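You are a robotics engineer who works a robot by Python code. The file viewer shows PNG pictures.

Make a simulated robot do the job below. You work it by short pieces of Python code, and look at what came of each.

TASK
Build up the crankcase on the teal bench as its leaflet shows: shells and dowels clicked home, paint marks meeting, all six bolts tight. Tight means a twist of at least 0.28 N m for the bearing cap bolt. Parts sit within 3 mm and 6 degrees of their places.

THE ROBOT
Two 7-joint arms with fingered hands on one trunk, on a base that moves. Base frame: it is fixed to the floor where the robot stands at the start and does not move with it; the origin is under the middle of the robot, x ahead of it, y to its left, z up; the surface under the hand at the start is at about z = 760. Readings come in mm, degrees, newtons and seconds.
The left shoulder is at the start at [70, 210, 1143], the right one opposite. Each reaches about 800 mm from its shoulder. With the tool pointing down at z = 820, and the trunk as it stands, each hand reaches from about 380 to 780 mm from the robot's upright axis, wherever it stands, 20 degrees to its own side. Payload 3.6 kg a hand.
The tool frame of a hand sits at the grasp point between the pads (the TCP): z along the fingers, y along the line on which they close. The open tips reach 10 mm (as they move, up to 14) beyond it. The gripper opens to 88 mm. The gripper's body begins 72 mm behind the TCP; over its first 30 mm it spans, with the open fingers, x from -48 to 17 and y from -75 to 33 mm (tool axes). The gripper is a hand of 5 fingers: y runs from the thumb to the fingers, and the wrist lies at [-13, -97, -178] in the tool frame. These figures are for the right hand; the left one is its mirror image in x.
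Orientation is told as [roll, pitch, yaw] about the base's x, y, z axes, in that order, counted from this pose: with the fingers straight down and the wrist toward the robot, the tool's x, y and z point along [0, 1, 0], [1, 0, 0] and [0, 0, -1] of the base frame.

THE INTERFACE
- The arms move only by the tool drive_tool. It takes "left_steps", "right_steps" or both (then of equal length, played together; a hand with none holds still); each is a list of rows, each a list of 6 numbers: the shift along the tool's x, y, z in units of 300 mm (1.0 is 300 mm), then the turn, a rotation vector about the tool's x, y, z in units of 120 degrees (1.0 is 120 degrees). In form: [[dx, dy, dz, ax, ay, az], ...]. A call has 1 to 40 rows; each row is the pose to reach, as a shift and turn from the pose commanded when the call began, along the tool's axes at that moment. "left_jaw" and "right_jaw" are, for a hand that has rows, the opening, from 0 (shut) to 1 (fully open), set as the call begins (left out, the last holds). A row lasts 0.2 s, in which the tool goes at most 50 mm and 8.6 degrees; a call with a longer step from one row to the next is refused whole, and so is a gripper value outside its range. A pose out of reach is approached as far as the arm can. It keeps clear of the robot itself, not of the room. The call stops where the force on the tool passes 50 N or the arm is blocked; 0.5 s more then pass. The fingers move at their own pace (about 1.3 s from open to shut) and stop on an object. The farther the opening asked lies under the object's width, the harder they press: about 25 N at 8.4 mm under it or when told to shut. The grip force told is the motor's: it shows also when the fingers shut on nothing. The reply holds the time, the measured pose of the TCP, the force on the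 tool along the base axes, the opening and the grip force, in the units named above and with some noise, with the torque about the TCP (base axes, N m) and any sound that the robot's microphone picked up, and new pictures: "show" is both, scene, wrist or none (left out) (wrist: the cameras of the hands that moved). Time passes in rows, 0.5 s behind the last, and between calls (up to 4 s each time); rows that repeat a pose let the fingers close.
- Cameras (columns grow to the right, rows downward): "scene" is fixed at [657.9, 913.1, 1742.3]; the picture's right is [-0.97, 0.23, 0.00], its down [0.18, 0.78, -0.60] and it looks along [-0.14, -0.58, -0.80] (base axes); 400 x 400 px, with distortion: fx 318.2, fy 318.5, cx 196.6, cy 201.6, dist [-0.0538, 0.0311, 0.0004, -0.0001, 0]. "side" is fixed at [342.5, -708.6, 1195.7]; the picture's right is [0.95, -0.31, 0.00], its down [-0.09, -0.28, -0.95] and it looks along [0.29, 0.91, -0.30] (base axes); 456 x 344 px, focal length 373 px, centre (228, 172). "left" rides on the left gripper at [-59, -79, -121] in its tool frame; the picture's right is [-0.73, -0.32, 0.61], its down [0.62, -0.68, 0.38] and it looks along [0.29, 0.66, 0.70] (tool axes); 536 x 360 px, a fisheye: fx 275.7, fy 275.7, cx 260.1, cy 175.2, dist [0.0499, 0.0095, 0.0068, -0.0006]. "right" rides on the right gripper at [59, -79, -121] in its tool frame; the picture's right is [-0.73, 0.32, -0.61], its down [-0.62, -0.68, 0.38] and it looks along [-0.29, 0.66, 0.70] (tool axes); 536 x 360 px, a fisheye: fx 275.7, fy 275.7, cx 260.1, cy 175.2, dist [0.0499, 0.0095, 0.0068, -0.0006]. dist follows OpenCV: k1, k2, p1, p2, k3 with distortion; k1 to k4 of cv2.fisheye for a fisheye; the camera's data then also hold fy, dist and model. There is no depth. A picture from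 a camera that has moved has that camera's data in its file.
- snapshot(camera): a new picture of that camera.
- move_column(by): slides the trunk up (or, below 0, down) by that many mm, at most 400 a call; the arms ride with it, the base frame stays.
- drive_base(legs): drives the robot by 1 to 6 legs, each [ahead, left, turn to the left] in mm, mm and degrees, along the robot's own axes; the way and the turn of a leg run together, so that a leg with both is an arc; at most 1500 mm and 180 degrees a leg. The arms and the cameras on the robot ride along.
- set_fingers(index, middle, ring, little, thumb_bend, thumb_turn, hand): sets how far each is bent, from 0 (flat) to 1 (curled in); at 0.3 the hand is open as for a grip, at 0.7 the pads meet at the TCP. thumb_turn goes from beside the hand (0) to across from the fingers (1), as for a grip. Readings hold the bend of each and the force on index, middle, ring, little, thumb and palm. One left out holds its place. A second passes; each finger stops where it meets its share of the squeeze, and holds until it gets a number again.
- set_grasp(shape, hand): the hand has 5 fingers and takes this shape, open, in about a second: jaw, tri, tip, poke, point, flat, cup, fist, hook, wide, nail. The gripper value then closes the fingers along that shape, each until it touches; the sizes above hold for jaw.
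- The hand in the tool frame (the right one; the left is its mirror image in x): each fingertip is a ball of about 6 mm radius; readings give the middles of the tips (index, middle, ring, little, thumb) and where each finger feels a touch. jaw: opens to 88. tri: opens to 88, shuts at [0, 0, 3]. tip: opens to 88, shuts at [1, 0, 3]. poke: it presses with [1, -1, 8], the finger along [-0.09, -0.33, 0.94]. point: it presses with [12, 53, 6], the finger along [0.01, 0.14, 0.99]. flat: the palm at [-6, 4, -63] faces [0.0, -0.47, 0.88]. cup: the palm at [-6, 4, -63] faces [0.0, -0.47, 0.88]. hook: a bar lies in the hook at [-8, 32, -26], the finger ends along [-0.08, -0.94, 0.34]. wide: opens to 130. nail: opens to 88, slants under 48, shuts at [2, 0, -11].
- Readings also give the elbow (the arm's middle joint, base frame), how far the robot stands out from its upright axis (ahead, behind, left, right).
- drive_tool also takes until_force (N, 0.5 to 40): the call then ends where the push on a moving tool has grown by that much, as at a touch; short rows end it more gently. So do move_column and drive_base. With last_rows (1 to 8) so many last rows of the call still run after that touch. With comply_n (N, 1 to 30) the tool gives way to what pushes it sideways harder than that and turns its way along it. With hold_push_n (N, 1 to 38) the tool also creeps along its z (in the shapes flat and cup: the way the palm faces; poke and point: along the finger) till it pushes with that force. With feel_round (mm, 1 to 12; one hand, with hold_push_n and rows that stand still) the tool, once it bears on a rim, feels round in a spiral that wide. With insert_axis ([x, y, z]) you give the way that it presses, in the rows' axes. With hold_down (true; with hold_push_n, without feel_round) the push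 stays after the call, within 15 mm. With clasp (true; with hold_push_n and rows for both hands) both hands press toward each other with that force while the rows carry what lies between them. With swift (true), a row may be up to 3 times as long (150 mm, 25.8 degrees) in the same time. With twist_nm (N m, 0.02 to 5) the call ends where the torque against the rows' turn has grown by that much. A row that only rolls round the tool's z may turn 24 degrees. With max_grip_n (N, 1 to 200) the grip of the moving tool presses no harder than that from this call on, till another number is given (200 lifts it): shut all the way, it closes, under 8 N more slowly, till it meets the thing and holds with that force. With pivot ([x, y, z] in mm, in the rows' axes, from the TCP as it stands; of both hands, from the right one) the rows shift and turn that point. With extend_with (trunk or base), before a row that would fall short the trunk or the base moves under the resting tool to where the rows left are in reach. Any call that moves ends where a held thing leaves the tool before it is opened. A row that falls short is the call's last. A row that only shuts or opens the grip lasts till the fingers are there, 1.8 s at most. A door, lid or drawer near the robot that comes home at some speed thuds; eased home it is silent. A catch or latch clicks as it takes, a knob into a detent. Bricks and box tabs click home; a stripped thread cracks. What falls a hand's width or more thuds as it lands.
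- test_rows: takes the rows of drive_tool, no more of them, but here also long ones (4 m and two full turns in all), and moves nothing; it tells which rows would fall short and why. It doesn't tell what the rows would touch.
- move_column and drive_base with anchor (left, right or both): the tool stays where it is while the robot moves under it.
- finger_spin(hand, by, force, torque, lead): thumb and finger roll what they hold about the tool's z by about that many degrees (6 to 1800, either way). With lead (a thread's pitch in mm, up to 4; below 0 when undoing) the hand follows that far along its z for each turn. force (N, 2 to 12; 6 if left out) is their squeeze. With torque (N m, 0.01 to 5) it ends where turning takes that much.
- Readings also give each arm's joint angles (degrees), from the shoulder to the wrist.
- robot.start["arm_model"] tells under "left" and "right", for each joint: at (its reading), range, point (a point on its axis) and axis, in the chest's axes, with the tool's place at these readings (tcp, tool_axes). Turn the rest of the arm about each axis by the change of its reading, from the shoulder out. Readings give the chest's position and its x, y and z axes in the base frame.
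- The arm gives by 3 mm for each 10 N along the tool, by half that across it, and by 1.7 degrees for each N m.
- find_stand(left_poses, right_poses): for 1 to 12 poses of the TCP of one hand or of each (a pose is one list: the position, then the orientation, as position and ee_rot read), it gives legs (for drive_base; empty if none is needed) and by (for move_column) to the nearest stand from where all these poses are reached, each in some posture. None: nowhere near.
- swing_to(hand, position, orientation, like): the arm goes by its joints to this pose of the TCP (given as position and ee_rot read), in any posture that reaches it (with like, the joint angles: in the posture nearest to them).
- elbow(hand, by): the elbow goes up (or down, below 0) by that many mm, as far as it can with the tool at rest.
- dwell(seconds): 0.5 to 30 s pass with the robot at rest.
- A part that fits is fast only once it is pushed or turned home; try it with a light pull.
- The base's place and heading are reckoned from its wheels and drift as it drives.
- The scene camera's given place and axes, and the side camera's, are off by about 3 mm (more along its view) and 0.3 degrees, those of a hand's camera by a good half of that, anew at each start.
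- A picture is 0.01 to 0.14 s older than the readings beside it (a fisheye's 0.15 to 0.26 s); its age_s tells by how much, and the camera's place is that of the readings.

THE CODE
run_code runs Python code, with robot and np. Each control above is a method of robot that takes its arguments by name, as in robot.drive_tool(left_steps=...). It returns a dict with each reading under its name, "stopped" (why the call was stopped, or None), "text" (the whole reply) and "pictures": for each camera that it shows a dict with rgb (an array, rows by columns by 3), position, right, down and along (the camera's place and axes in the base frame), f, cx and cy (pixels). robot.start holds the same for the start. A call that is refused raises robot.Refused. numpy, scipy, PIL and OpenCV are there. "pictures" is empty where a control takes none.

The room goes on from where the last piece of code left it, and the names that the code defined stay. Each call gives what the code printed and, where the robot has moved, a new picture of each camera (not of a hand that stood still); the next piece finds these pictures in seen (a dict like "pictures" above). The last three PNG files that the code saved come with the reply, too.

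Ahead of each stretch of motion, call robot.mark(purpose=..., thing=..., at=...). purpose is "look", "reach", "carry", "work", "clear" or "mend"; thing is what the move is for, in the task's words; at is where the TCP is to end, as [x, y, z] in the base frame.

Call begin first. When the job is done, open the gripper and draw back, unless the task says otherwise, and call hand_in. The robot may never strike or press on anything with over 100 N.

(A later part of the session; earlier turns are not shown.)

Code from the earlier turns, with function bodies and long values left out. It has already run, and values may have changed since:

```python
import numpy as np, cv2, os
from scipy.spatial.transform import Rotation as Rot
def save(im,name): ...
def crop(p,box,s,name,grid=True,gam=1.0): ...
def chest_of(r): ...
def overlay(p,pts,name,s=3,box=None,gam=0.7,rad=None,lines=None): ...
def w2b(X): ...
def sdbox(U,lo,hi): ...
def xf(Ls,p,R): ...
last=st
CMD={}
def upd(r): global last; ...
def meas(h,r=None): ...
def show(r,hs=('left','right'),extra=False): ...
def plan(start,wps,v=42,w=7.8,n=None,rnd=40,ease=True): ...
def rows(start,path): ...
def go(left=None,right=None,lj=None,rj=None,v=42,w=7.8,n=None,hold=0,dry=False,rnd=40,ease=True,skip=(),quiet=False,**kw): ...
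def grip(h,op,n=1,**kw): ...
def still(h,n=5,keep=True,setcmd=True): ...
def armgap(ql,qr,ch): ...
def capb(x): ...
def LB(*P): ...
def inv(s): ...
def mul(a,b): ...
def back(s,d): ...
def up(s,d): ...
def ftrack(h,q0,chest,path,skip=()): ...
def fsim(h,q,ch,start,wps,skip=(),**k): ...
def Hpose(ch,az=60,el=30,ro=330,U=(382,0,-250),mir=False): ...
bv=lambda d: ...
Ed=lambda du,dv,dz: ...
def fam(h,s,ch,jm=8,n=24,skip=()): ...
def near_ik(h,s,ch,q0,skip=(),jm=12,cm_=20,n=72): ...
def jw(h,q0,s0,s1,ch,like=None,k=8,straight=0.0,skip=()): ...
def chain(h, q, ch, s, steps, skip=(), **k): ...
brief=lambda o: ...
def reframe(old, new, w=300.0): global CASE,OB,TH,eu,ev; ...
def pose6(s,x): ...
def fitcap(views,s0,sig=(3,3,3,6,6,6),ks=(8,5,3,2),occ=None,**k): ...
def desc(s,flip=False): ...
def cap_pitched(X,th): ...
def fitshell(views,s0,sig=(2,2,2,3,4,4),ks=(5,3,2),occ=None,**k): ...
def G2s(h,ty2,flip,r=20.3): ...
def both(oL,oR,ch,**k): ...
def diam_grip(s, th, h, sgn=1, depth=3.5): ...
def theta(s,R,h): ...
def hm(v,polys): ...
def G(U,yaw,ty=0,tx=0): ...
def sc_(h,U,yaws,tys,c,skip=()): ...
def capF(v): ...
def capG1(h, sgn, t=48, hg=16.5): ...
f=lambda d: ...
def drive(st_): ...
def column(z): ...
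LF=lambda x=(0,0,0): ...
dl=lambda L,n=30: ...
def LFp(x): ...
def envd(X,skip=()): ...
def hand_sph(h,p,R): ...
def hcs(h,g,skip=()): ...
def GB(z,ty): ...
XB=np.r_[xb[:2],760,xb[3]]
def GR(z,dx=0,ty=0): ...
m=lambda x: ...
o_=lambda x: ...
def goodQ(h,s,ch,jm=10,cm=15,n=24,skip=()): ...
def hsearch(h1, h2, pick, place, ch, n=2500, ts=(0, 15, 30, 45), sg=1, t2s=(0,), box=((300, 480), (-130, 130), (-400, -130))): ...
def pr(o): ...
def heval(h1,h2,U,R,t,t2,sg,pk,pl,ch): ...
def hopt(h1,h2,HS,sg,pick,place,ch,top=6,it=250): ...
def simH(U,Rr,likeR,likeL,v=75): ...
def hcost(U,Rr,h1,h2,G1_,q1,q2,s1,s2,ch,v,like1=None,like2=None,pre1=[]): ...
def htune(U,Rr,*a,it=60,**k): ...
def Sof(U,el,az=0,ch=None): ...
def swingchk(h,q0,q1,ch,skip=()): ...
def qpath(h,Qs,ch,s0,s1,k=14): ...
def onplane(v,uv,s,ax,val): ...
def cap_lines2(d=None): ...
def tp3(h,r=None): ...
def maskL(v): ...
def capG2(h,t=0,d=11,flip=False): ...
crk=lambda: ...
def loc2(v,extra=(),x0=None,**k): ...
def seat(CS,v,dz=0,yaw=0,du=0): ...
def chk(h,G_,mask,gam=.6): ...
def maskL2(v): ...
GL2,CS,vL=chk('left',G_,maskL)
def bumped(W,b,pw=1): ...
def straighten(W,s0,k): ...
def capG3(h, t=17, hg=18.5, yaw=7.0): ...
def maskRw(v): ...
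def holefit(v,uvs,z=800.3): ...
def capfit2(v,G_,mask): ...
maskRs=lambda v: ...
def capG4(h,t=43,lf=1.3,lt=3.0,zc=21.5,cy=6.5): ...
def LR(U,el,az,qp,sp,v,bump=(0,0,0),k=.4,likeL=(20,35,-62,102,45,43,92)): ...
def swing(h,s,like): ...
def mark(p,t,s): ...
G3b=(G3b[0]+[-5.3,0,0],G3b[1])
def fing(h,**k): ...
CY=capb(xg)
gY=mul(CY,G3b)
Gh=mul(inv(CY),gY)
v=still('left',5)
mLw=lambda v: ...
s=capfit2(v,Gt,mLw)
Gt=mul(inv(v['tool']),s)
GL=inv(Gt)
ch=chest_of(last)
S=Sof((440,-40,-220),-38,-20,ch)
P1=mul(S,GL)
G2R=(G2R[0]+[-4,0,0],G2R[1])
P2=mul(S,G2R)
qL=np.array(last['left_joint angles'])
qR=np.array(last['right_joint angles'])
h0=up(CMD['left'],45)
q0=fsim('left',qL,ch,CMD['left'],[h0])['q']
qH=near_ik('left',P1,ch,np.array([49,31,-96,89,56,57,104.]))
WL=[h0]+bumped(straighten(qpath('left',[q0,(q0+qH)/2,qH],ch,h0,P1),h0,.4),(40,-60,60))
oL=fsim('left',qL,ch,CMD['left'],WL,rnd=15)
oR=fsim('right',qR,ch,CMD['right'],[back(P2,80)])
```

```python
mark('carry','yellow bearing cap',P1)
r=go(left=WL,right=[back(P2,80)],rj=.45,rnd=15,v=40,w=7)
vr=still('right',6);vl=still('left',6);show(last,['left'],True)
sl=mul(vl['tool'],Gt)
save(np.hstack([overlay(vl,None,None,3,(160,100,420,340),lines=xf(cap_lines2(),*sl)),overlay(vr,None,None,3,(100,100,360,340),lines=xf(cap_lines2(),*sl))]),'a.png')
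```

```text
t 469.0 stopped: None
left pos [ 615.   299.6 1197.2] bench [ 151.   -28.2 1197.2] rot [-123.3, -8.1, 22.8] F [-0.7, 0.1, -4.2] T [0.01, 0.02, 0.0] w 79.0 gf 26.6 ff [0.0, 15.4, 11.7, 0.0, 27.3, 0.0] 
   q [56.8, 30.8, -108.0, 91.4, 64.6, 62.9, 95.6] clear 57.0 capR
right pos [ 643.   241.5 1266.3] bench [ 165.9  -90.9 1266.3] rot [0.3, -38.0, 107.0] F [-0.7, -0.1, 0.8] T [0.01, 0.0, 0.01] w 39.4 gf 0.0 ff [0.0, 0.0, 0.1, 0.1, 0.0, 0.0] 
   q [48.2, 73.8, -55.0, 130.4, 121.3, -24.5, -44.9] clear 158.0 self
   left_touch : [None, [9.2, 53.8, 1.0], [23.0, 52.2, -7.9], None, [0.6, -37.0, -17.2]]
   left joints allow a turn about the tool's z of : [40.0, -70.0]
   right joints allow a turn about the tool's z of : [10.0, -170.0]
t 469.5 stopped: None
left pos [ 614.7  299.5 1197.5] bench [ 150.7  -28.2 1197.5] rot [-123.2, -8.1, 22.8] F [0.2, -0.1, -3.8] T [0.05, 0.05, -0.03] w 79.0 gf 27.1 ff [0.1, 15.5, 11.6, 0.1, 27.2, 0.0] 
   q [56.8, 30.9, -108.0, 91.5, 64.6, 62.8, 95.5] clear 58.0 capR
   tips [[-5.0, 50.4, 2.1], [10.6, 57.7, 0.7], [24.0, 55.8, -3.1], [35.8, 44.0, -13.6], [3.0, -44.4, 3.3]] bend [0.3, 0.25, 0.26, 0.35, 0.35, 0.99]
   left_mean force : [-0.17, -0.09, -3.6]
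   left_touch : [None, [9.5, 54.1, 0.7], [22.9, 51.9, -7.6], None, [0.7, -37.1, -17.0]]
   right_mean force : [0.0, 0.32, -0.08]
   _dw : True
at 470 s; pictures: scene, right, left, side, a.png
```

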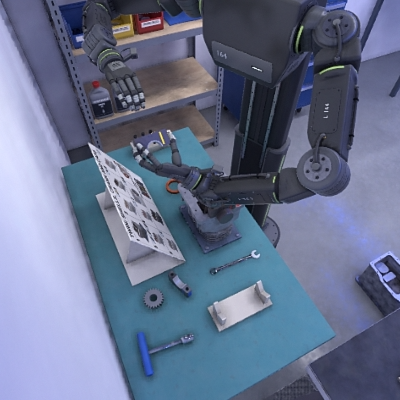

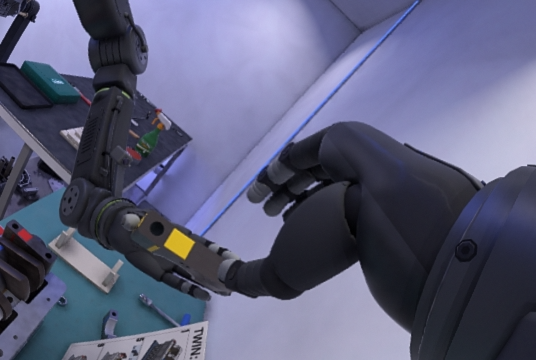

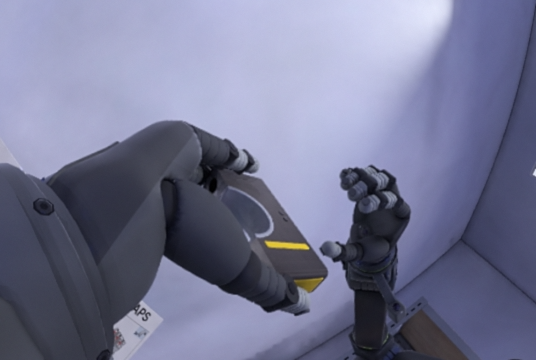

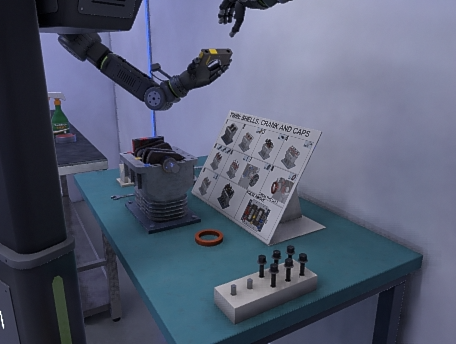

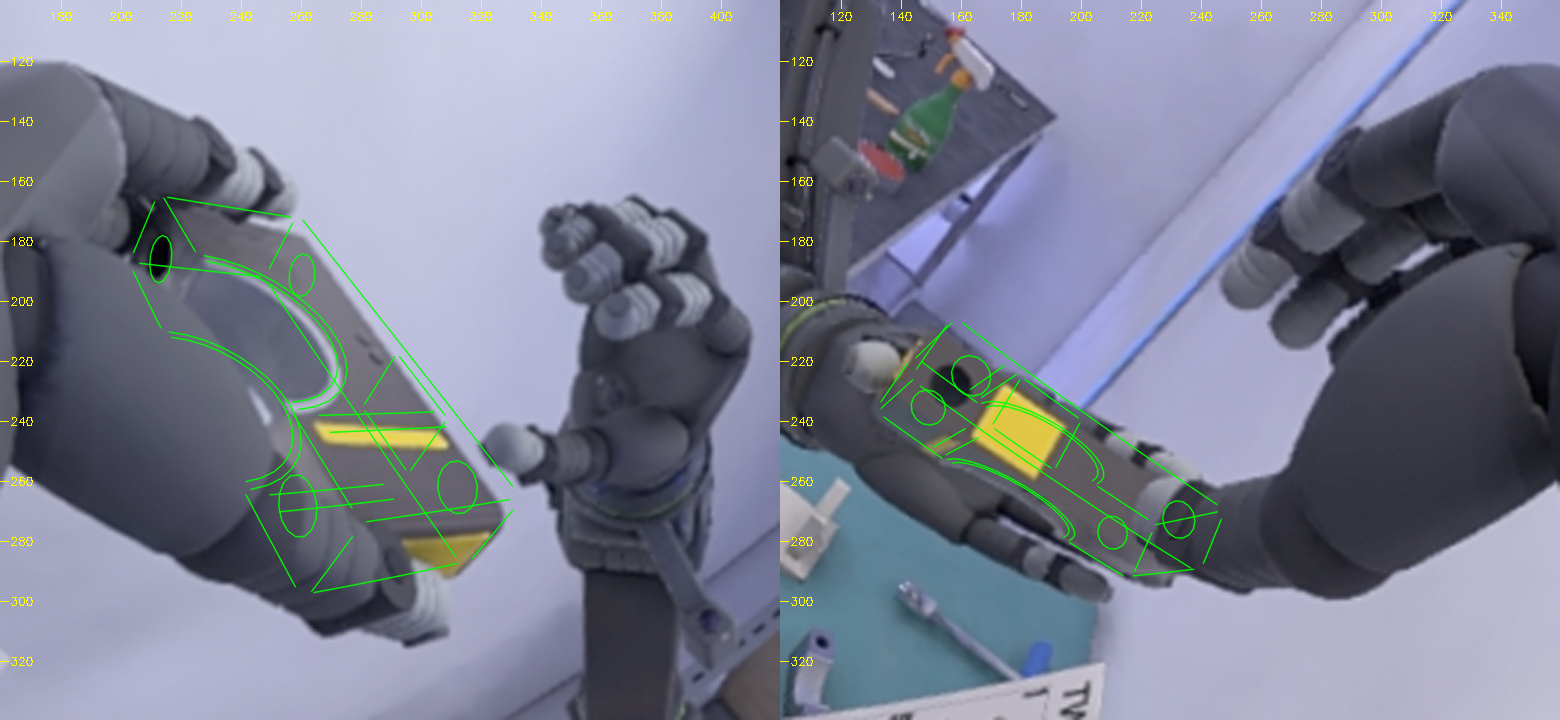

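```python
hm(vl,[[(0,100),(245,115),(262,165),(255,176),(222,176),(205,185),(235,210),(252,255),(296,278),(316,297),(318,360),(0,360)],[(320,235),(335,160),(420,160),(420,360),(340,360),(335,265),(320,260)]])
mRj=lambda v:hm(v,[[(244,190),(262,160),(290,130),(330,110),(536,110),(536,360),(300,305),(240,296),(222,285),(217,262),(240,255),(268,250),(280,222),(262,214),(246,202)]])
mRj(vr)
cv2.fillPoly(vr['mask'],[np.array([(115,205),(143,210),(141,232),(115,240)],np.int32),np.array([(200,232),(245,250),(242,262),(200,243)],np.int32)],1)
sA,Ls,_=fitcap([vl],sl,sig=(3,3,3,8,4,4),ks=(8,5,3,2));E=mul(inv(sl),sA);print('L',E[0].round(1),Rot.from_matrix(E[1]).as_rotvec(degrees=True).round(1))
sB,LsB,_=fitcap([vr],sA,sig=(4,4,4,5,3,3),ks=(6,4,3,2));E=mul(inv(sl),sB);print('R',E[0].round(1),Rot.from_matrix(E[1]).as_rotvec(degrees=True).round(1))
save(np.hstack([overlay(vl,None,None,4,(190,150,350,320),lines=Ls),overlay(vr,None,None,4,(110,160,290,330),lines=LsB)]),'a.png')
```

```text
fit [-1.26  0.41 -2.08  4.83 -1.53  1.03] sd [0.33 0.39 0.43 0.5  0.53 0.33] [(90, 0.31)]
L [-1.3  0.4 -2.1] [ 4.8 -1.5  1. ]
fit [-1.48 -2.75  4.16 -0.24  0.82 -1.72] sd [0.41 0.36 1.42 0.5  0.58 0.34] [(137, 0.41)]
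R [-2.8 -2.7  1.8] [ 4.6 -0.6 -0.7]
at 470 s; pictures: a.png
```

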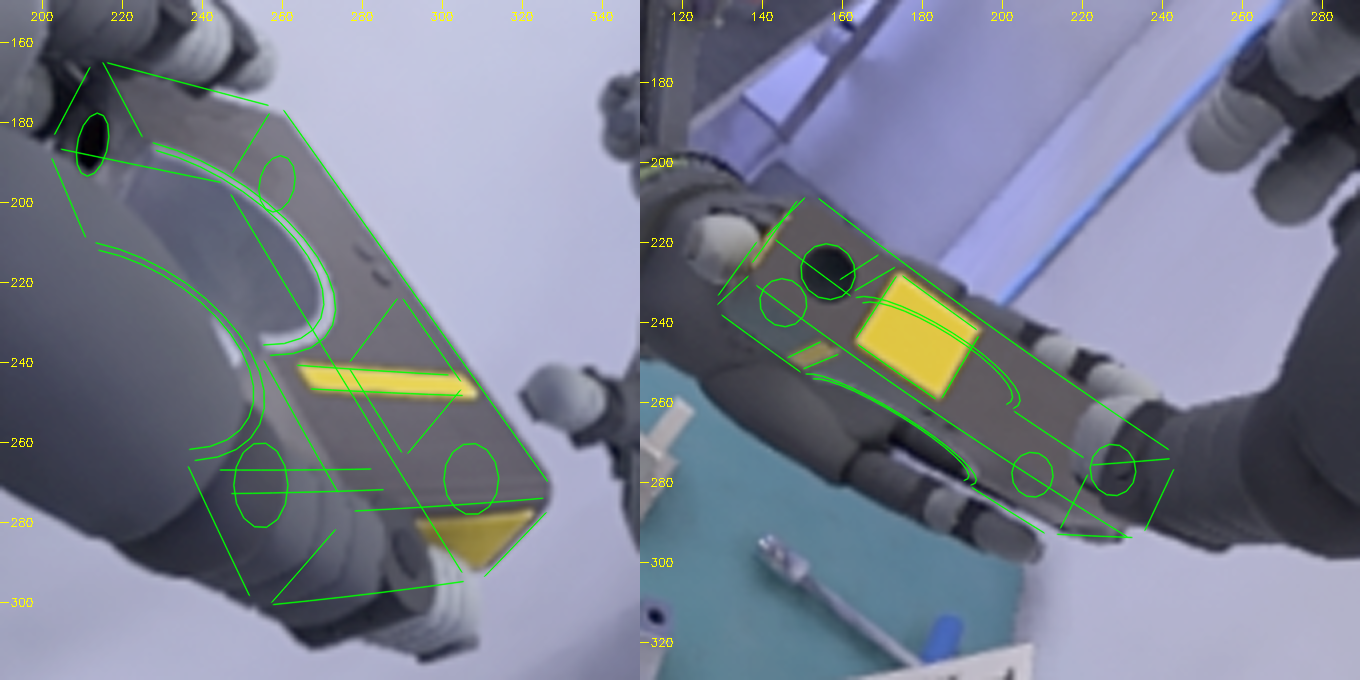

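```python
sM=(sB[0]+sB[1]@[0.5,1.0,-2],Rot.from_matrix([sA[1],sB[1]]).mean().as_matrix())
P2=mul(sM,G2R);mark('reach','yellow bearing cap',P2)
r=go(right=[back(P2,25),P2],v=24,rnd=10,until_force=4)
vr=still('right',6);vl=still('left',6);show(last,['left','right'],True)
save(np.hstack([overlay(vl,None,None,4,(190,120,380,320),lines=xf(cap_lines2(),*sA)),overlay(vr,None,None,4,(130,120,330,320),lines=xf(cap_lines2(),*sM))]),'a.png')
```

```text
t 473.4 stopped: None
right pos [ 622.8  287.2 1199.9] bench [ 156.   -41.9 1199.9] rot [-1.3, -42.9, 107.8] F [-0.3, 0.1, -0.5] T [-0.02, -0.03, -0.01] w 39.4 gf 0.1 ff [0.1, 0.1, 0.1, 0.1, 0.0, 0.1] 
   q [39.0, 62.1, -58.8, 125.0, 115.6, -16.1, -54.5] clear 148.0 self
   left_touch : [None, [9.2, 54.1, 0.4], [22.3, 51.5, -8.4], None, [0.5, -37.7, -17.3]]
   right joints allow a turn about the tool's z of : [0.0, -260.0]
t 473.9 stopped: None
left pos [ 614.5  299.8 1197.6] bench [ 150.6  -27.9 1197.6] rot [-123.3, -8.1, 22.8] F [0.7, 0.3, -3.6] T [0.0, 0.07, -0.02] w 79.0 gf 27.1 ff [0.0, 15.5, 11.6, 0.0, 27.2, 0.1] 
   q [56.8, 31.0, -108.0, 91.6, 64.6, 62.8, 95.5] clear 58.0 capR
   tips [[-5.0, 50.4, 2.1], [10.6, 57.7, 0.7], [24.0, 55.8, -3.1], [35.8, 44.0, -13.6], [3.0, -44.4, 3.3]] bend [0.3, 0.25, 0.26, 0.35, 0.35, 0.99]
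right pos [ 623.   287.4 1199.9] bench [ 156.2  -41.8 1199.9] rot [-1.3, -42.9, 107.8] F [-0.5, 0.2, -0.4] T [0.01, -0.04, 0.02] w 39.4 gf 0.1 ff [0.1, 0.1, 0.0, 0.0, 0.1, 0.0] 
   q [38.9, 62.1, -58.7, 124.9, 115.6, -16.1, -54.5] clear 149.0 self
   tips [[4.7, 25.2, 3.1], [-9.3, 25.3, 3.2], [-22.6, 25.7, -0.2], [-35.4, 28.4, -10.2], [0.6, -26.5, 2.3]] bend [0.52, 0.52, 0.52, 0.52, 0.52, 1.0]
   left_mean force : [-0.42, 0.08, -3.53]
   left_touch : [None, [8.8, 54.6, 1.2], [22.3, 51.7, -7.8], None, [0.5, -36.9, -15.9]]
   right_mean force : [-0.22, -0.08, -0.2]
   _dw : True
at 474 s; pictures: scene, right, side, a.png
```

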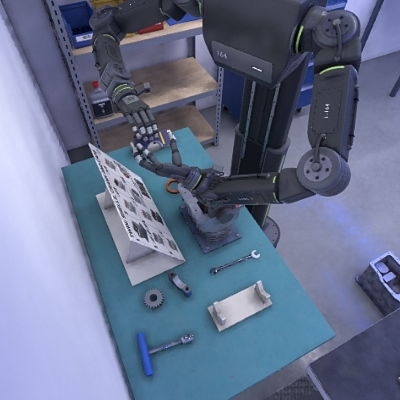

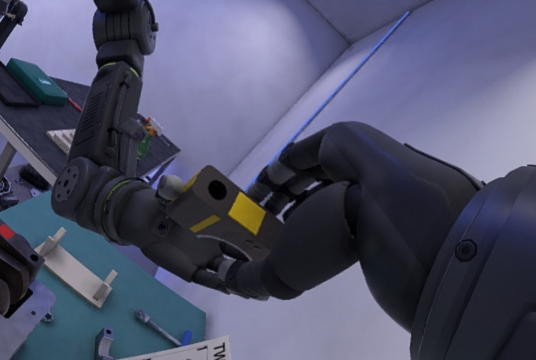

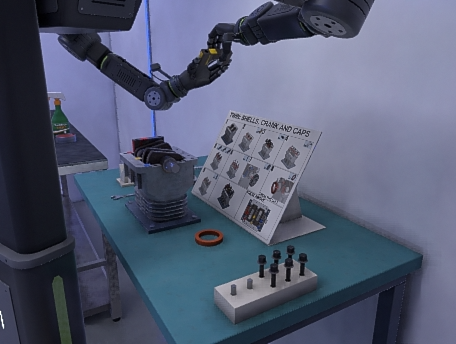

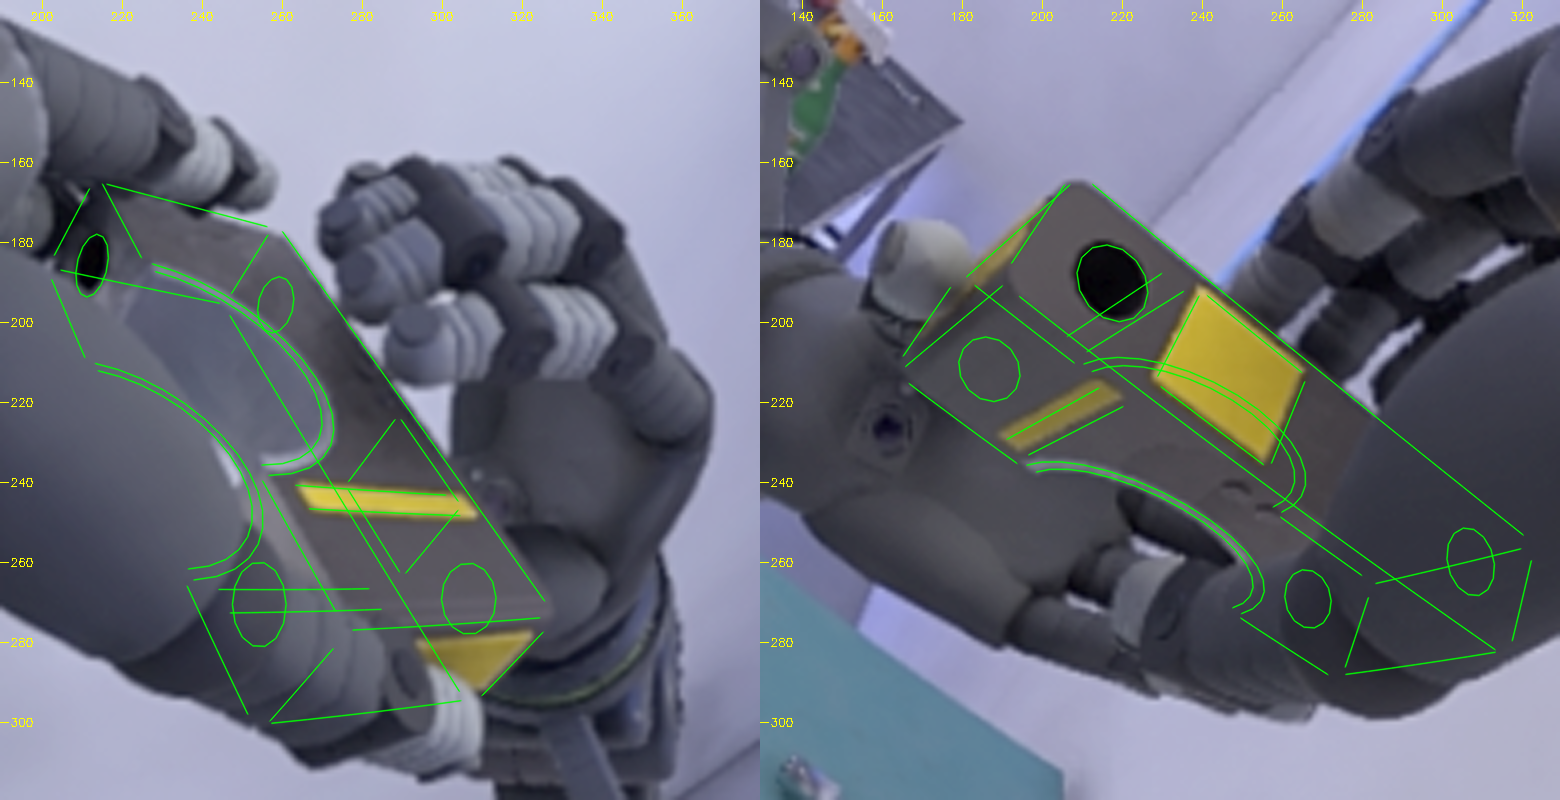

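```python
mRj=lambda v:hm(v,[[(246,188),(262,160),(290,130),(330,110),(536,110),(536,360),(300,305),(240,296),(222,285),(217,262),(240,255),(268,254),(276,232),(282,222),(266,208)]])
mRj(vr);cv2.fillPoly(vr['mask'],[np.array([(150,170),(185,172),(182,200),(150,205)],np.int32)],1)
sB,LsB,_=fitcap([vr],sM,sig=(3,3,3,4,3,3),ks=(4,3,2,1.5))
GR=mul(inv(sB),vr['tool']);print(GR[0].round(1),G2R[0].round(1),Rot.from_matrix(GR[1]@G2R[1].T).as_rotvec(degrees=True).round(1))
print((np.array(last['right_fingertips'])@GR[1].T+GR[0]).round(1))
GRl=mul(inv(sA),vr['tool']);print('by left cam',(np.array(last['right_fingertips'])@GRl[1].T+GRl[0]).round(1).tolist())
overlay(vr,None,'a.png',5,(140,140,320,310),lines=LsB)
```

```text
fit [-0.72 -0.22 -0.65 -1.09  0.31 -0.76] sd [0.35 0.47 0.63 0.61 0.54 0.56] [(105, 0.46)]
[-3.7  0.  30.1] [-4.   0.  30.3] [ 1.3 -0.3  0.8]
[[ -8.8  25.2  27.5]
 [  5.2  25.5  27.5]
 [ 18.5  26.   31. ]
 [ 31.2  28.7  41.1]
 [ -3.9 -26.4  27.2]]
by left cam [[-9.4, 24.0, 28.6], [4.6, 23.9, 28.4], [17.9, 24.1, 31.7], [30.8, 26.6, 41.6], [-6.0, -27.7, 29.3]]
at 474 s; pictures: a.png
```

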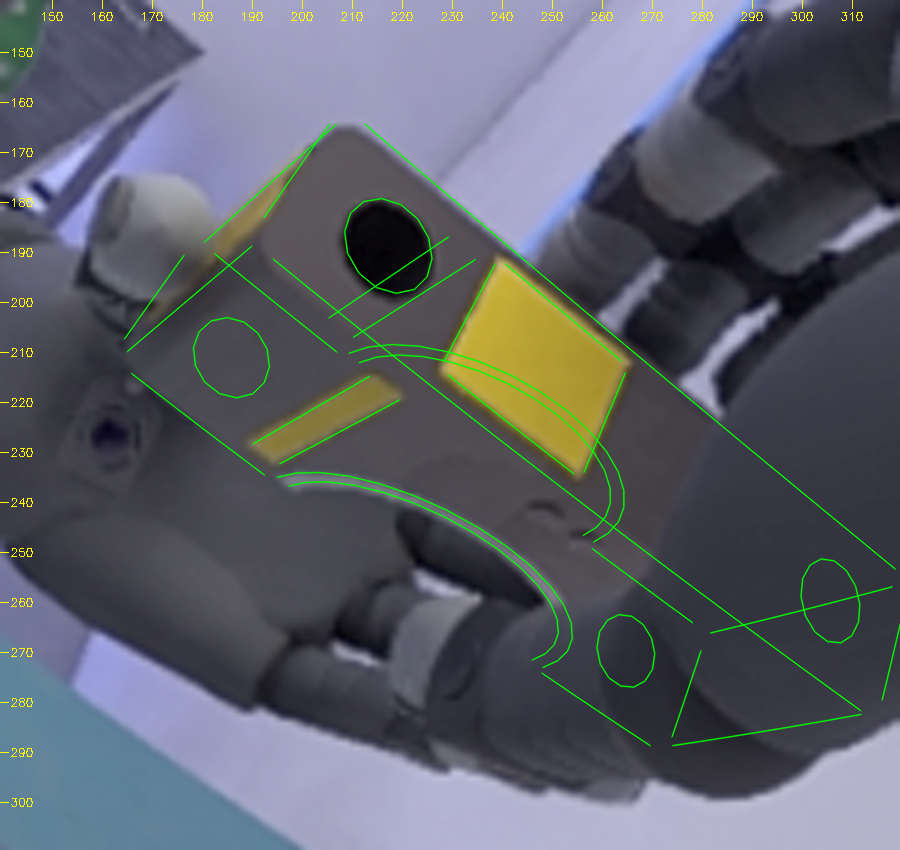

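```python
r=grip('right',.08)
ff=r['right_finger forces']
if 15<r['right_gripper_width']<23 and ff[4]>14:
    mark('clear','yellow bearing cap',CMD['left'])
    grip('left',.9)
    vr=still('right',6);show(last,['left','right'],True)
    mRj2=lambda v:hm(v,[[(240,200),(262,160),(290,130),(330,110),(536,110),(536,360),(300,305),(240,285),(228,270),(228,243),(250,238),(268,246),(276,232),(282,222),(266,208)]])
    mRj2(vr)
    sB,LsB,_=fitcap([vr],mul(vr['tool'],inv(GR)),sig=(3,3,3,4,3,3),ks=(5,3,2,1.5))
    GR=mul(inv(sB),vr['tool']);print(GR[0].round(1),G2R[0].round(1),Rot.from_matrix(GR[1]@G2R[1].T).as_rotvec(degrees=True).round(1))
    print((np.array(last['right_fingertips'])@GR[1].T+GR[0]).round(1))
    overlay(vr,None,'a.png',5,(140,140,320,310),lines=LsB)
```

```text
t 475.4 stopped: None
right pos [ 624.8  287.6 1200.8] bench [ 158.   -42.  1200.8] rot [-1.5, -43.0, 108.0] F [0.6, 2.8, 0.1] T [0.07, -0.05, 0.09] w 16.1 gf 25.0 ff [12.1, 6.0, 3.1, 2.1, 21.5, 0.0] 
   q [38.9, 61.9, -58.6, 124.8, 115.7, -16.2, -54.8] clear 149.0 self
   tips [[6.0, 12.3, 3.3], [-9.1, 13.6, 2.3], [-23.0, 14.2, 0.1], [-35.9, 12.9, -9.6], [1.0, -13.6, 2.3]] bend [0.64, 0.63, 0.63, 0.65, 0.62, 1.0]
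   left_mean force : [0.13, -1.11, -4.04]
   left_touch : [None, [10.2, 54.5, 0.6], [23.3, 52.2, -7.7], None, [1.0, -36.2, -16.9]]
   right_mean force : [-0.26, 1.23, 0.3]
   right_touch : [[5.9, 10.3, 3.0], [-8.5, 9.7, 3.1], [-23.0, 9.9, 0.1], [-36.1, 10.0, -10.1], [1.4, -9.6, 1.2]]
   right joints allow a turn about the tool's z of : [0.0, -260.0]
t 477.2 stopped: None
left pos [ 614.5  299.8 1197. ] bench [ 150.6  -27.9 1197. ] rot [-123.4, -8.1, 22.9] F [0.1, 0.7, -0.4] T [0.0, -0.01, -0.01] w 119.5 gf 0.0 ff [0.0, 0.1, 0.1, 0.0, 0.0, 0.0] 
   q [56.7, 30.9, -108.0, 91.4, 64.5, 63.0, 95.6] clear 57.0 capR
   tips [[-6.9, 64.2, -7.2], [9.0, 65.0, -5.4], [22.8, 65.0, -9.8], [37.3, 60.1, -25.9], [0.5, -65.6, -7.9]] bend [0.2, 0.2, 0.18, 0.09, 0.0, 1.0]
   left_mean force : [-0.29, -0.24, -1.03]
   right_mean force : [0.23, 0.61, 0.0]
   right_touch : [[6.7, 10.1, 2.3], [-8.2, 8.7, 3.2], [-21.5, 8.8, -0.6], [-33.9, 6.6, -8.8], [0.8, -9.6, 0.7]]
   left joints allow a turn about the tool's z of : [40.0, -70.0]
t 477.8 stopped: None
left pos [ 614.5  299.9 1197. ] bench [ 150.6  -27.8 1197. ] rot [-123.4, -8.1, 22.9] F [-0.5, 0.4, 0.9] T [-0.01, 0.02, 0.03] w 119.5 gf 0.1 ff [0.0, 0.1, 0.0, 0.0, 0.0, 0.0] 
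   q [56.7, 30.9, -108.0, 91.4, 64.5, 63.0, 95.6] clear 57.0 capR
   tips [[-6.9, 64.2, -7.2], [9.0, 65.0, -5.4], [22.8, 65.0, -9.8], [37.3, 60.1, -25.9], [0.5, -65.6, -7.9]] bend [0.2, 0.2, 0.18, 0.09, 0.0, 1.0]
right pos [ 624.9  287.2 1198.7] bench [ 158.1  -42.4 1198.7] rot [-1.2, -43.0, 107.7] F [1.4, 0.1, 0.0] T [-0.01, 0.0, 0.01] w 14.9 gf 22.9 ff [11.1, 5.1, 3.3, 0.3, 23.0, 0.0] 
   q [38.9, 62.0, -58.8, 124.9, 115.6, -16.1, -54.6] clear 148.0 self
   tips [[6.0, 12.3, 3.3], [-9.3, 12.4, 2.7], [-23.9, 12.6, 0.3], [-35.3, 11.9, -11.3], [1.3, -12.1, 1.5]] bend [0.64, 0.64, 0.65, 0.67, 0.62, 1.0]
   left_mean force : [-0.35, 0.05, -0.07]
   right_mean force : [0.1, 0.03, -0.14]
   right_touch : [[7.4, 10.3, 2.1], [-9.1, 9.0, 2.9], [-23.0, 9.3, 0.3], [-34.0, 7.7, -9.7], [0.7, -10.1, 1.0]]
   _dw : True
fit [-0.8  -1.75 -0.05 -0.79 -0.16 -2.88] sd [0.31 0.52 0.55 0.5  0.47 0.55] [(103, 0.41)]
[-2.9  1.2 30.1] [-4.   0.  30.3] [ 2.1 -0.1  3.7]
[[ -9.7  13.2  27.3]
 [  5.6  14.3  27.9]
 [ 20.1  15.3  30.4]
 [ 31.6  14.9  42. ]
 [ -3.4 -10.9  28.2]]
at 478 s; pictures: scene, right, left, side, a.png
```

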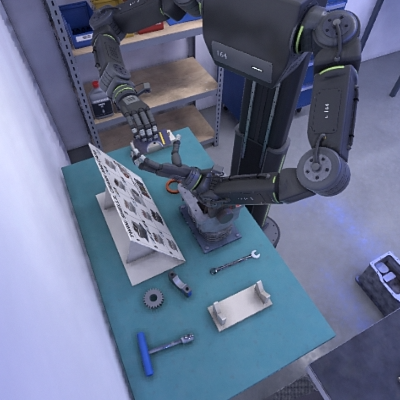

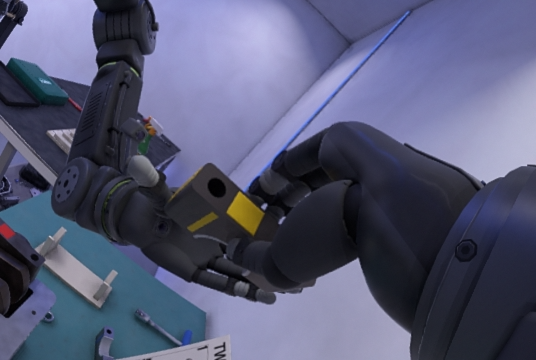

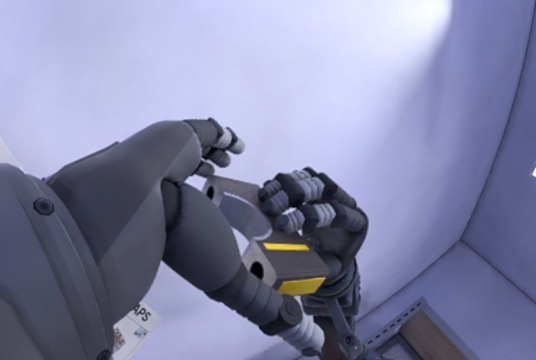

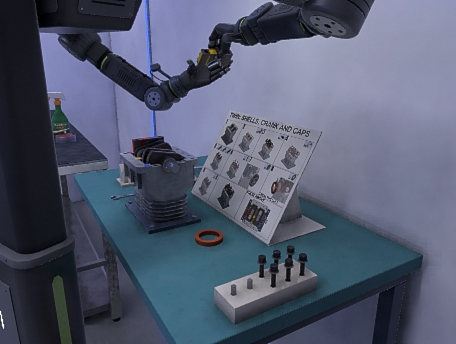

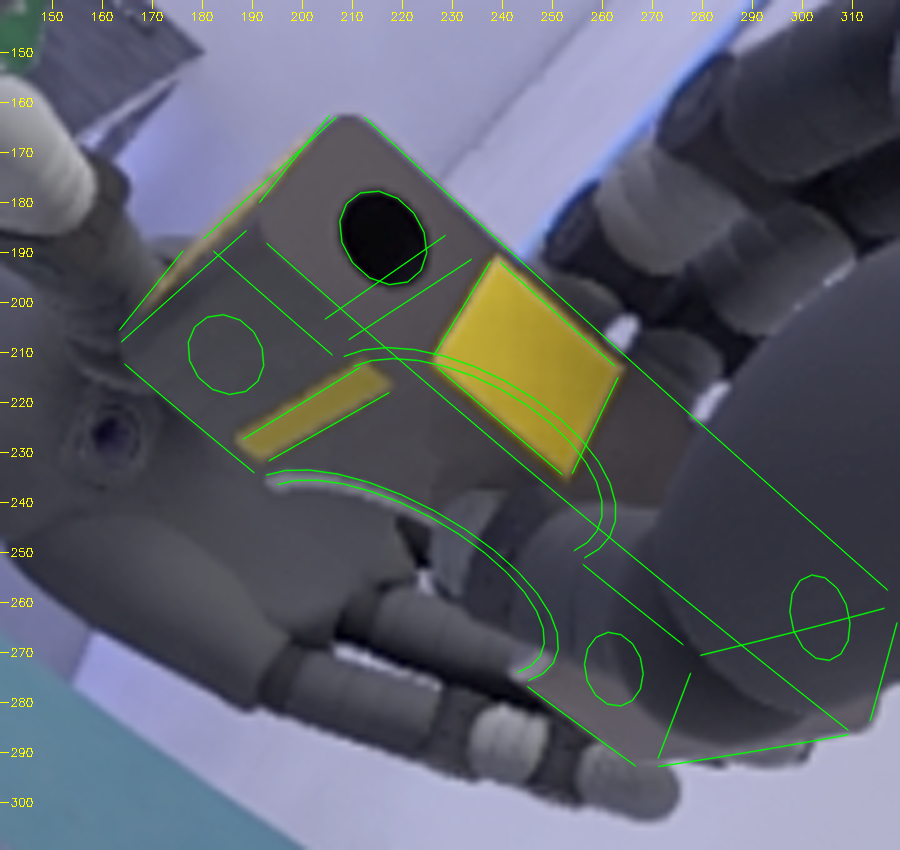

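```python
ch=chest_of(last);print(w2b(ch[0]),XB)
CB=capb(XB if len(XB)==4 else np.r_[XB[:2],761.8,XB[-1]]);gB=mul(CB,G3b);desc(gB);print(hcs('left',gB),hcs('left',up(gB,60)),hcs('left',up(gB,150)))
for z in (1400,1360,1330,1300):
    c=(np.r_[ch[0][:2],z],ch[1])
    for hz in (0,120,250):
        Q,m=goodQ('left',up(gB,hz),c,jm=5)
        print(z,hz,len(Q),[ (q.round().astype(int).tolist(),round(mm)) for q,mm in list(zip(Q,m))[::max(1,len(Q)//3)]])
```

```text
[-251.53842214 -168.96512929 1399.9       ] [194.65719932 185.05509175 760.         -71.21010224]
[186.5 191.3 778.8] yaw,pitch,roll [  10.4  -16.8 -177.6]
[(38.6, 'leaf', 12), (41.2, 'bench', 12), (49.9, 'post1', 2)] [(44.0, 'leaf', 13), (81.8, 'post1', 11), (101.2, 'bench', 12)] [(63.3, 'leaf', 13), (114.7, 'case', 12), (124.6, 'case2', 12)]
1400 0 0 []
1400 120 18 [([32, 9, -13, 50, 53, -74, -115], 7), ([62, 26, -108, 50, 141, -39, -120], 23), ([49, 26, -74, 50, -74, 50, 70], 31)]
1400 250 12 [([39, 29, -38, 77, 75, -75, -88], 6), ([80, 39, -111, 77, 128, -39, -97], 36), ([56, 40, -72, 77, -82, 57, 93], 24)]
1360 0 0 []
1360 120 16 [([32, 17, -26, 61, 64, -74, -104], 7), ([68, 32, -109, 61, 135, -38, -111], 29), ([50, 32, -73, 61, -78, 51, 79], 30), ([80, -18, 137, 61, 106, 68, 11], 5)]
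1360 250 10 [([49, 37, -53, 82, 87, -69, -82], 12), ([85, 41, -112, 82, 127, -41, -92], 35), ([60, 42, -71, 82, -82, 59, 98], 22), ([96, 37, -130, 82, -32, 34, 75], 17)]
1330 0 33 [([40, 3, 0, 24, 45, -66, -131], 12), ([51, -9, 89, 24, -36, -67, -150], 12), ([48, 14, -76, 24, -63, 51, 51], 12)]
1330 120 12 [([37, 26, -39, 67, 75, -70, -96], 11), ([72, 35, -109, 67, 132, -38, -106], 32), ([52, 35, -73, 67, -80, 53, 85], 28)]
1330 250 10 [([51, 38, -52, 85, 88, -72, -79], 9), ([90, 43, -112, 85, 127, -43, -90], 35), ([63, 43, -71, 85, -81, 61, 101], 20), ([101, 38, -131, 85, -32, 36, 78], 16)]
1300 0 24 [([33, 3, 0, 42, 42, -75, -123], 6), ([68, -12, 135, 42, -75, -63, -164], 8), ([48, 23, -75, 42, -71, 50, 64], 30)]
1300 120 12 [([37, 27, -38, 73, 75, -73, -92], 8), ([76, 37, -110, 73, 130, -38, -101], 34), ([54, 37, -72, 73, -81, 55, 89], 26)]
1300 250 10 [([54, 39, -52, 87, 89, -74, -76], 7), ([94, 44, -113, 87, 128, -45, -87], 34), ([66, 44, -71, 87, -80, 64, 103], 17), ([105, 38, -131, 87, -32, 37, 81], 16)]
at 478 s; pictures: none, as the robot has not moved
```

```python
qL=np.array(last['left_joint angles']);qR=np.array(last['right_joint angles'])
FY=mul(seat(CS,0),GR);desc(FY)
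l0=back(CMD['left'],30);l0=(l0[0]+bv([0,15,0]),l0[1]);hB=up(gB,170)
oL=chain('left',qL,ch,CMD['left'],[l0,('j',hB,[52,32,-74,62,-78,53,80],.3)],rnd=15);print(brief(oL))
r0=back(CMD['right'],25)
oR=chain('right',qR,ch,CMD['right'],[r0,('j',up(FY,120),None,.3),up(FY,55)],rnd=15);print(brief(oR))
print(both(oL,oR,ch,rnd=15))
print([(w2b(w[0]).round().tolist(),hcs('left',w)[0]) for w in oL['W']])
print([(w2b(w[0]).round().tolist(),hcs('right',w)[0]) for w in oR['W']])
n=max(oL['n'],oR['n']);PL=plan(CMD['left'],oL['W'],n=n,rnd=15);PR=plan(CMD['right'],oR['W'],n=n,rnd=15)
print([(mul(inv(mul(b,inv(GR))),a)[0]).round().tolist() for a,b in zip(PL,PR)])
```

```text
[ -1.9   3.2 960.9] yaw,pitch,roll [-176.2    0.2  177.9]
{'q': [81, 26, -135, 63, -9, 32, 51], 'jm': 8.0, 'c': 54.0, 'hc': 56.0, 'err': 0.8, 'n': 22.0}
{'q': [46, 31, -91, 123, 27, -56, 29], 'jm': 13.0, 'c': 79.0, 'hc': 51.0, 'err': 0.4, 'n': 11.0}
[89, 116, 103, 90, 80, 74, 70, 70, 73, 79, 86, 95, 105, 114, 124, 134, 145, 154, 161, 170, 178, 181]
[([149.0, 13.0, 1181.0], (56.2, 'capR', 0)), ([137.0, 5.0, 1168.0], (73.8, 'capR', 0)), ([130.0, 3.0, 1143.0], (99.7, 'capR', 0)), ([127.0, 9.0, 1110.0], (119.6, 'capR', 2)), ([131.0, 26.0, 1072.0], (118.7, 'crk', 11)), ([141.0, 54.0, 1034.0], (105.1, 'capR', 11)), ([156.0, 91.0, 999.0], (90.7, 'leaf', 13)), ([171.0, 138.0, 970.0], (70.6, 'leaf', 13)), ([186.0, 191.0, 949.0], (70.4, 'leaf', 13))]
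[([159.0, -59.0, 1218.0], (182.5, 'sup2', 0)), ([124.0, -48.0, 1196.0], (185.7, 'sup2', 0)), ([94.0, -41.0, 1173.0], (194.2, 'sup2', 0)), ([67.0, -35.0, 1152.0], (196.4, 'crk', 11)), ([46.0, -30.0, 1131.0], (178.0, 'crk', 11)), ([29.0, -24.0, 1113.0], (163.6, 'crk', 11)), ([16.0, -17.0, 1098.0], (151.8, 'crk', 11)), ([6.0, -8.0, 1087.0], (142.8, 'crk', 11)), ([-2.0, 3.0, 1081.0], (137.0, 'crk', 11)), ([-2.0, 3.0, 1016.0], (72.0, 'crk', 11))]
[[-9.0, 21.0, -10.0], [-3.0, 30.0, -40.0], [9.0, 29.0, -31.0], [20.0, 26.0, -23.0], [31.0, 23.0, -16.0], [42.0, 20.0, -11.0], [54.0, 18.0, -7.0], [66.0, 16.0, -5.0], [79.0, 16.0, -4.0], [92.0, 17.0, -4.0], [105.0, 20.0, -6.0], [119.0, 26.0, -10.0], [131.0, 35.0, -16.0], [143.0, 47.0, -24.0], [152.0, 63.0, -34.0], [159.0, 80.0, -46.0], [164.0, 101.0, -60.0], [167.0, 123.0, -65.0], [173.0, 144.0, -57.0], [179.0, 166.0, -47.0], [184.0, 182.0, -40.0], [186.0, 189.0, -37.0]]
at 478 s; pictures: none, as the robot has not moved
```

```python
def gop(PL=None,PR=None,lj=None,rj=None,quiet=False,**kw):
    P={h:p for h,p in (('left',PL),('right',PR)) if p is not None};n=max(len(p) for p in P.values())
    P={h:list(p)+[p[-1]]*(n-len(p)) for h,p in P.items()};a={h+'_steps':rows(CMD[h],P[h]) for h in P}
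    if lj is not None: a['left_jaw']=float(lj)
    if rj is not None: a['right_jaw']=float(rj)
    r=upd(robot.drive_tool(**a,**kw))
    for h in P:
        p,R=meas(h);pc,Rc=P[h][-1]
        CMD[h]=(p,R) if (r['stopped'] or np.linalg.norm(p-pc)>6) else (pc,Rc)
    if not quiet: show(r,list(P))
    return r
def pad(P,n): return list(P)+[P[-1]]*(n-len(P))
def capgap(sl,sc,h='left'):
    X,r=hand_sph(h,*sl);T=np.array(last[h+'_fingertips'])@sl[1].T+sl[0];X=np.vstack([X,T]);r=np.r_[r,[7]*5]
    return round(float((sdbox((X-sc[0])@sc[1],[-46,-10,0],[46,10,38.5])-r).min()))
l0=back(CMD['left'],45);l0=(l0[0]+bv([5,30,0]),l0[1])
oL=chain('left',qL,ch,CMD['left'],[l0,('j',hB,[52,32,-74,62,-78,53,80],.8)],rnd=15);oL['W']=oL['W'][:1]+bumped(oL['W'][1:],(10,50,20));o=fsim('left',qL,ch,CMD['left'],oL['W'],rnd=15);print(brief(o))
PL=plan(CMD['left'],oL['W'],rnd=15);PR=plan(CMD['right'],oR['W'],rnd=15,n=16);PR=[CMD['right']]*5+PR;n=max(len(PL),len(PR));PL=pad(PL,n);PR=pad(PR,n)
print([capgap(a,mul(b,inv(GR))) for a,b in zip(PL,PR)])
QL=ftrack('left',qL,ch,PL)['Q'];QR=ftrack('right',qR,ch,PR)['Q'];print([round(armgap(a,b,ch)) for a,b in zip(QL,QR)]);print(QL[::3].round())
```

```text
{'q': [77, 29, -126, 63, -24, 33, 59], 'jm': 0.0, 'c': 55.0, 'hc': 56.0, 'err': 149.4, 'n': 23.0}
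[14, 46, 70, 79, 87, 106, 117, 120, 127, 136, 147, 156, 163, 168, 171, 174, 174, 174, 174, 174, 175, 178, 180]
[79, 116, 137, 147, 157, 180, 191, 200, 215, 235, 207, 212, 204, 186, 200, 197, 197, 194, 188, 184, 181, 181, 181]
[[  57.   32. -109.   89.   63.   65.   99.]
 [  60.   32. -111.   69.   48.   77.  111.]
 [  47.   27.  -72.   49.    0.   81.  124.]
 [  58.   19.  -88.   22.   -0.   81.  107.]
 [  64.   19. -103.   19.   -0.   81.   89.]
 [  69.   22. -116.   31.   -2.   81.   72.]
 [  74.   28. -119.   50.  -13.   58.   62.]
 [  77.   29. -125.   62.  -22.   35.   59.]]
at 478 s; pictures: none, as the robot has not moved
```

```python
l0=back(CMD['left'],40);l0=(l0[0]+bv([0,15,0]),l0[1])
for stg in (0,.3):
  for like in ([52,32,-74,62,-78,53,80],[70,30,-115,62,-35,35,65]):
    oL=chain('left',qL,ch,CMD['left'],[l0,('j',hB,like,stg)],rnd=15)
    PL=plan(CMD['left'],oL['W'],rnd=15);PR=plan(CMD['right'],oR['W'],rnd=15,n=15);PR=[CMD['right']]*2+plan(CMD['right'],[r0],n=3)+[r0]*2+plan(r0,oR['W'][1:],rnd=15,n=14);n=max(len(PL),len(PR));PL=pad(PL,n);PR=pad(PR,n)
    print(stg,brief(oL));print([capgap(a,mul(b,inv(GR))) for a,b in zip(PL,PR)])
    QL=ftrack('left',qL,ch,PL)['Q'];QR=ftrack('right',qR,ch,PR)['Q'];print([round(armgap(a,b,ch)) for a,b in zip(QL,QR)])
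```

```text
0 {'q': [81, 26, -136, 63, -8, 32, 50], 'jm': 11.0, 'c': 54.0, 'hc': 55.0, 'err': 0.8, 'n': 22.0}
[13, 34, 29, 28, 26, 19, 18, 14, 3, -3, 13, 30, 48, 65, 83, 99, 114, 130, 140, 157, 172, 180]
[80, 106, 107, 111, 113, 112, 114, 111, 99, 90, 85, 84, 87, 95, 106, 118, 132, 145, 151, 163, 175, 181]
0 {'q': [81, 25, -137, 63, -6, 31, 49], 'jm': 10.0, 'c': 54.0, 'hc': 55.0, 'err': 0.8, 'n': 22.0}
[13, 35, 35, 40, 42, 44, 49, 49, 42, 43, 51, 64, 78, 92, 107, 119, 131, 142, 150, 162, 174, 180]
[80, 108, 115, 126, 133, 136, 141, 141, 134, 127, 122, 119, 120, 124, 130, 139, 147, 153, 159, 167, 176, 181]
0.3 {'q': [81, 26, -135, 63, -10, 32, 51], 'jm': 7.0, 'c': 54.0, 'hc': 55.0, 'err': 0.8, 'n': 22.0}
[13, 37, 38, 43, 44, 41, 41, 36, 23, 22, 35, 52, 69, 85, 99, 112, 126, 139, 148, 162, 173, 180]
[80, 108, 115, 125, 130, 131, 135, 132, 119, 110, 106, 106, 111, 118, 126, 136, 146, 156, 159, 168, 176, 181]
0.3 {'q': [81, 26, -136, 63, -7, 31, 50], 'jm': 11.0, 'c': 54.0, 'hc': 55.0, 'err': 0.8, 'n': 22.0}
[13, 38, 43, 52, 56, 58, 64, 62, 55, 57, 66, 79, 93, 106, 119, 130, 141, 152, 156, 166, 175, 180]
[80, 110, 121, 135, 144, 149, 156, 154, 144, 138, 134, 134, 135, 138, 144, 151, 159, 164, 165, 171, 177, 181]
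at 478 s; pictures: none, as the robot has not moved
```

```python
mark('carry','yellow bearing cap',FY)
r=gop(PL,PR)
mRj2=lambda v:hm(v,[[(240,200),(262,160),(290,130),(330,110),(536,110),(536,360),(300,305),(240,285),(228,270),(228,243),(250,238),(268,246),(276,232),(282,222),(266,208)]])
print(last['right_finger forces'],last['right_gripper_width'])
Gi,C,v=chk('right',inv(GR),mRj2)
```

```text
t 483.5 stopped: None
left pos [604.5 520.4 948.1] bench [188.2 189.8 948.1] rot [17.0, 2.1, -66.5] F [0.6, 0.5, 0.4] T [0.02, -0.01, 0.01] w 119.5 gf 0.1 ff [0.0, 0.1, 0.1, 0.0, 0.1, 0.0] 
   q [78.9, 27.9, -130.0, 64.1, -17.4, 31.4, 55.6] clear 71.0 leaf
right pos [ 458.6  296.8 1016.8] bench [  -2.3    2.7 1016.8] rot [-0.2, -1.9, 106.6] F [-0.4, -0.3, -4.7] T [0.0, 0.05, 0.01] w 14.5 gf 22.5 ff [10.9, 4.4, 3.5, 0.2, 20.3, 0.0] 
   q [44.3, 31.1, -89.9, 124.1, 27.2, -56.8, 27.6] clear 75.0 crk
   right_touch : [[4.4, 10.9, 2.6], [-9.5, 9.5, 3.5], [-23.3, 9.5, -0.2], None, [0.0, -9.9, 1.0]]
   left joints allow a turn about the tool's z of : [230.0, -150.0]
   right joints allow a turn about the tool's z of : [30.0, -200.0]
[10.9, 4.4, 3.5, 0.2, 20.3, 0.0] 14.5
fit [-0.08  0.22 -0.11 -0.53  1.53  0.91] sd [0.32 0.52 0.53 0.56 0.47 0.55] [(101, 0.27)]
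fit [460.12 295.68 930.09  12.64] sd [0.08 0.11 0.23 0.07] [(209, 0.17)]
cap in case [ 2.12  0.23 56.22] [ 1.   1.6 -0.6]
tips [[-9.4, 14.9, 27.8], [4.8, 13.3, 28.3], [18.3, 14.6, 31.2], [31.2, 15.8, 42.9], [-3.2, -12.1, 28.1]] [0.07, 0.19, -3.74]
at 484 s; pictures: scene, right, left, side, a.png
```

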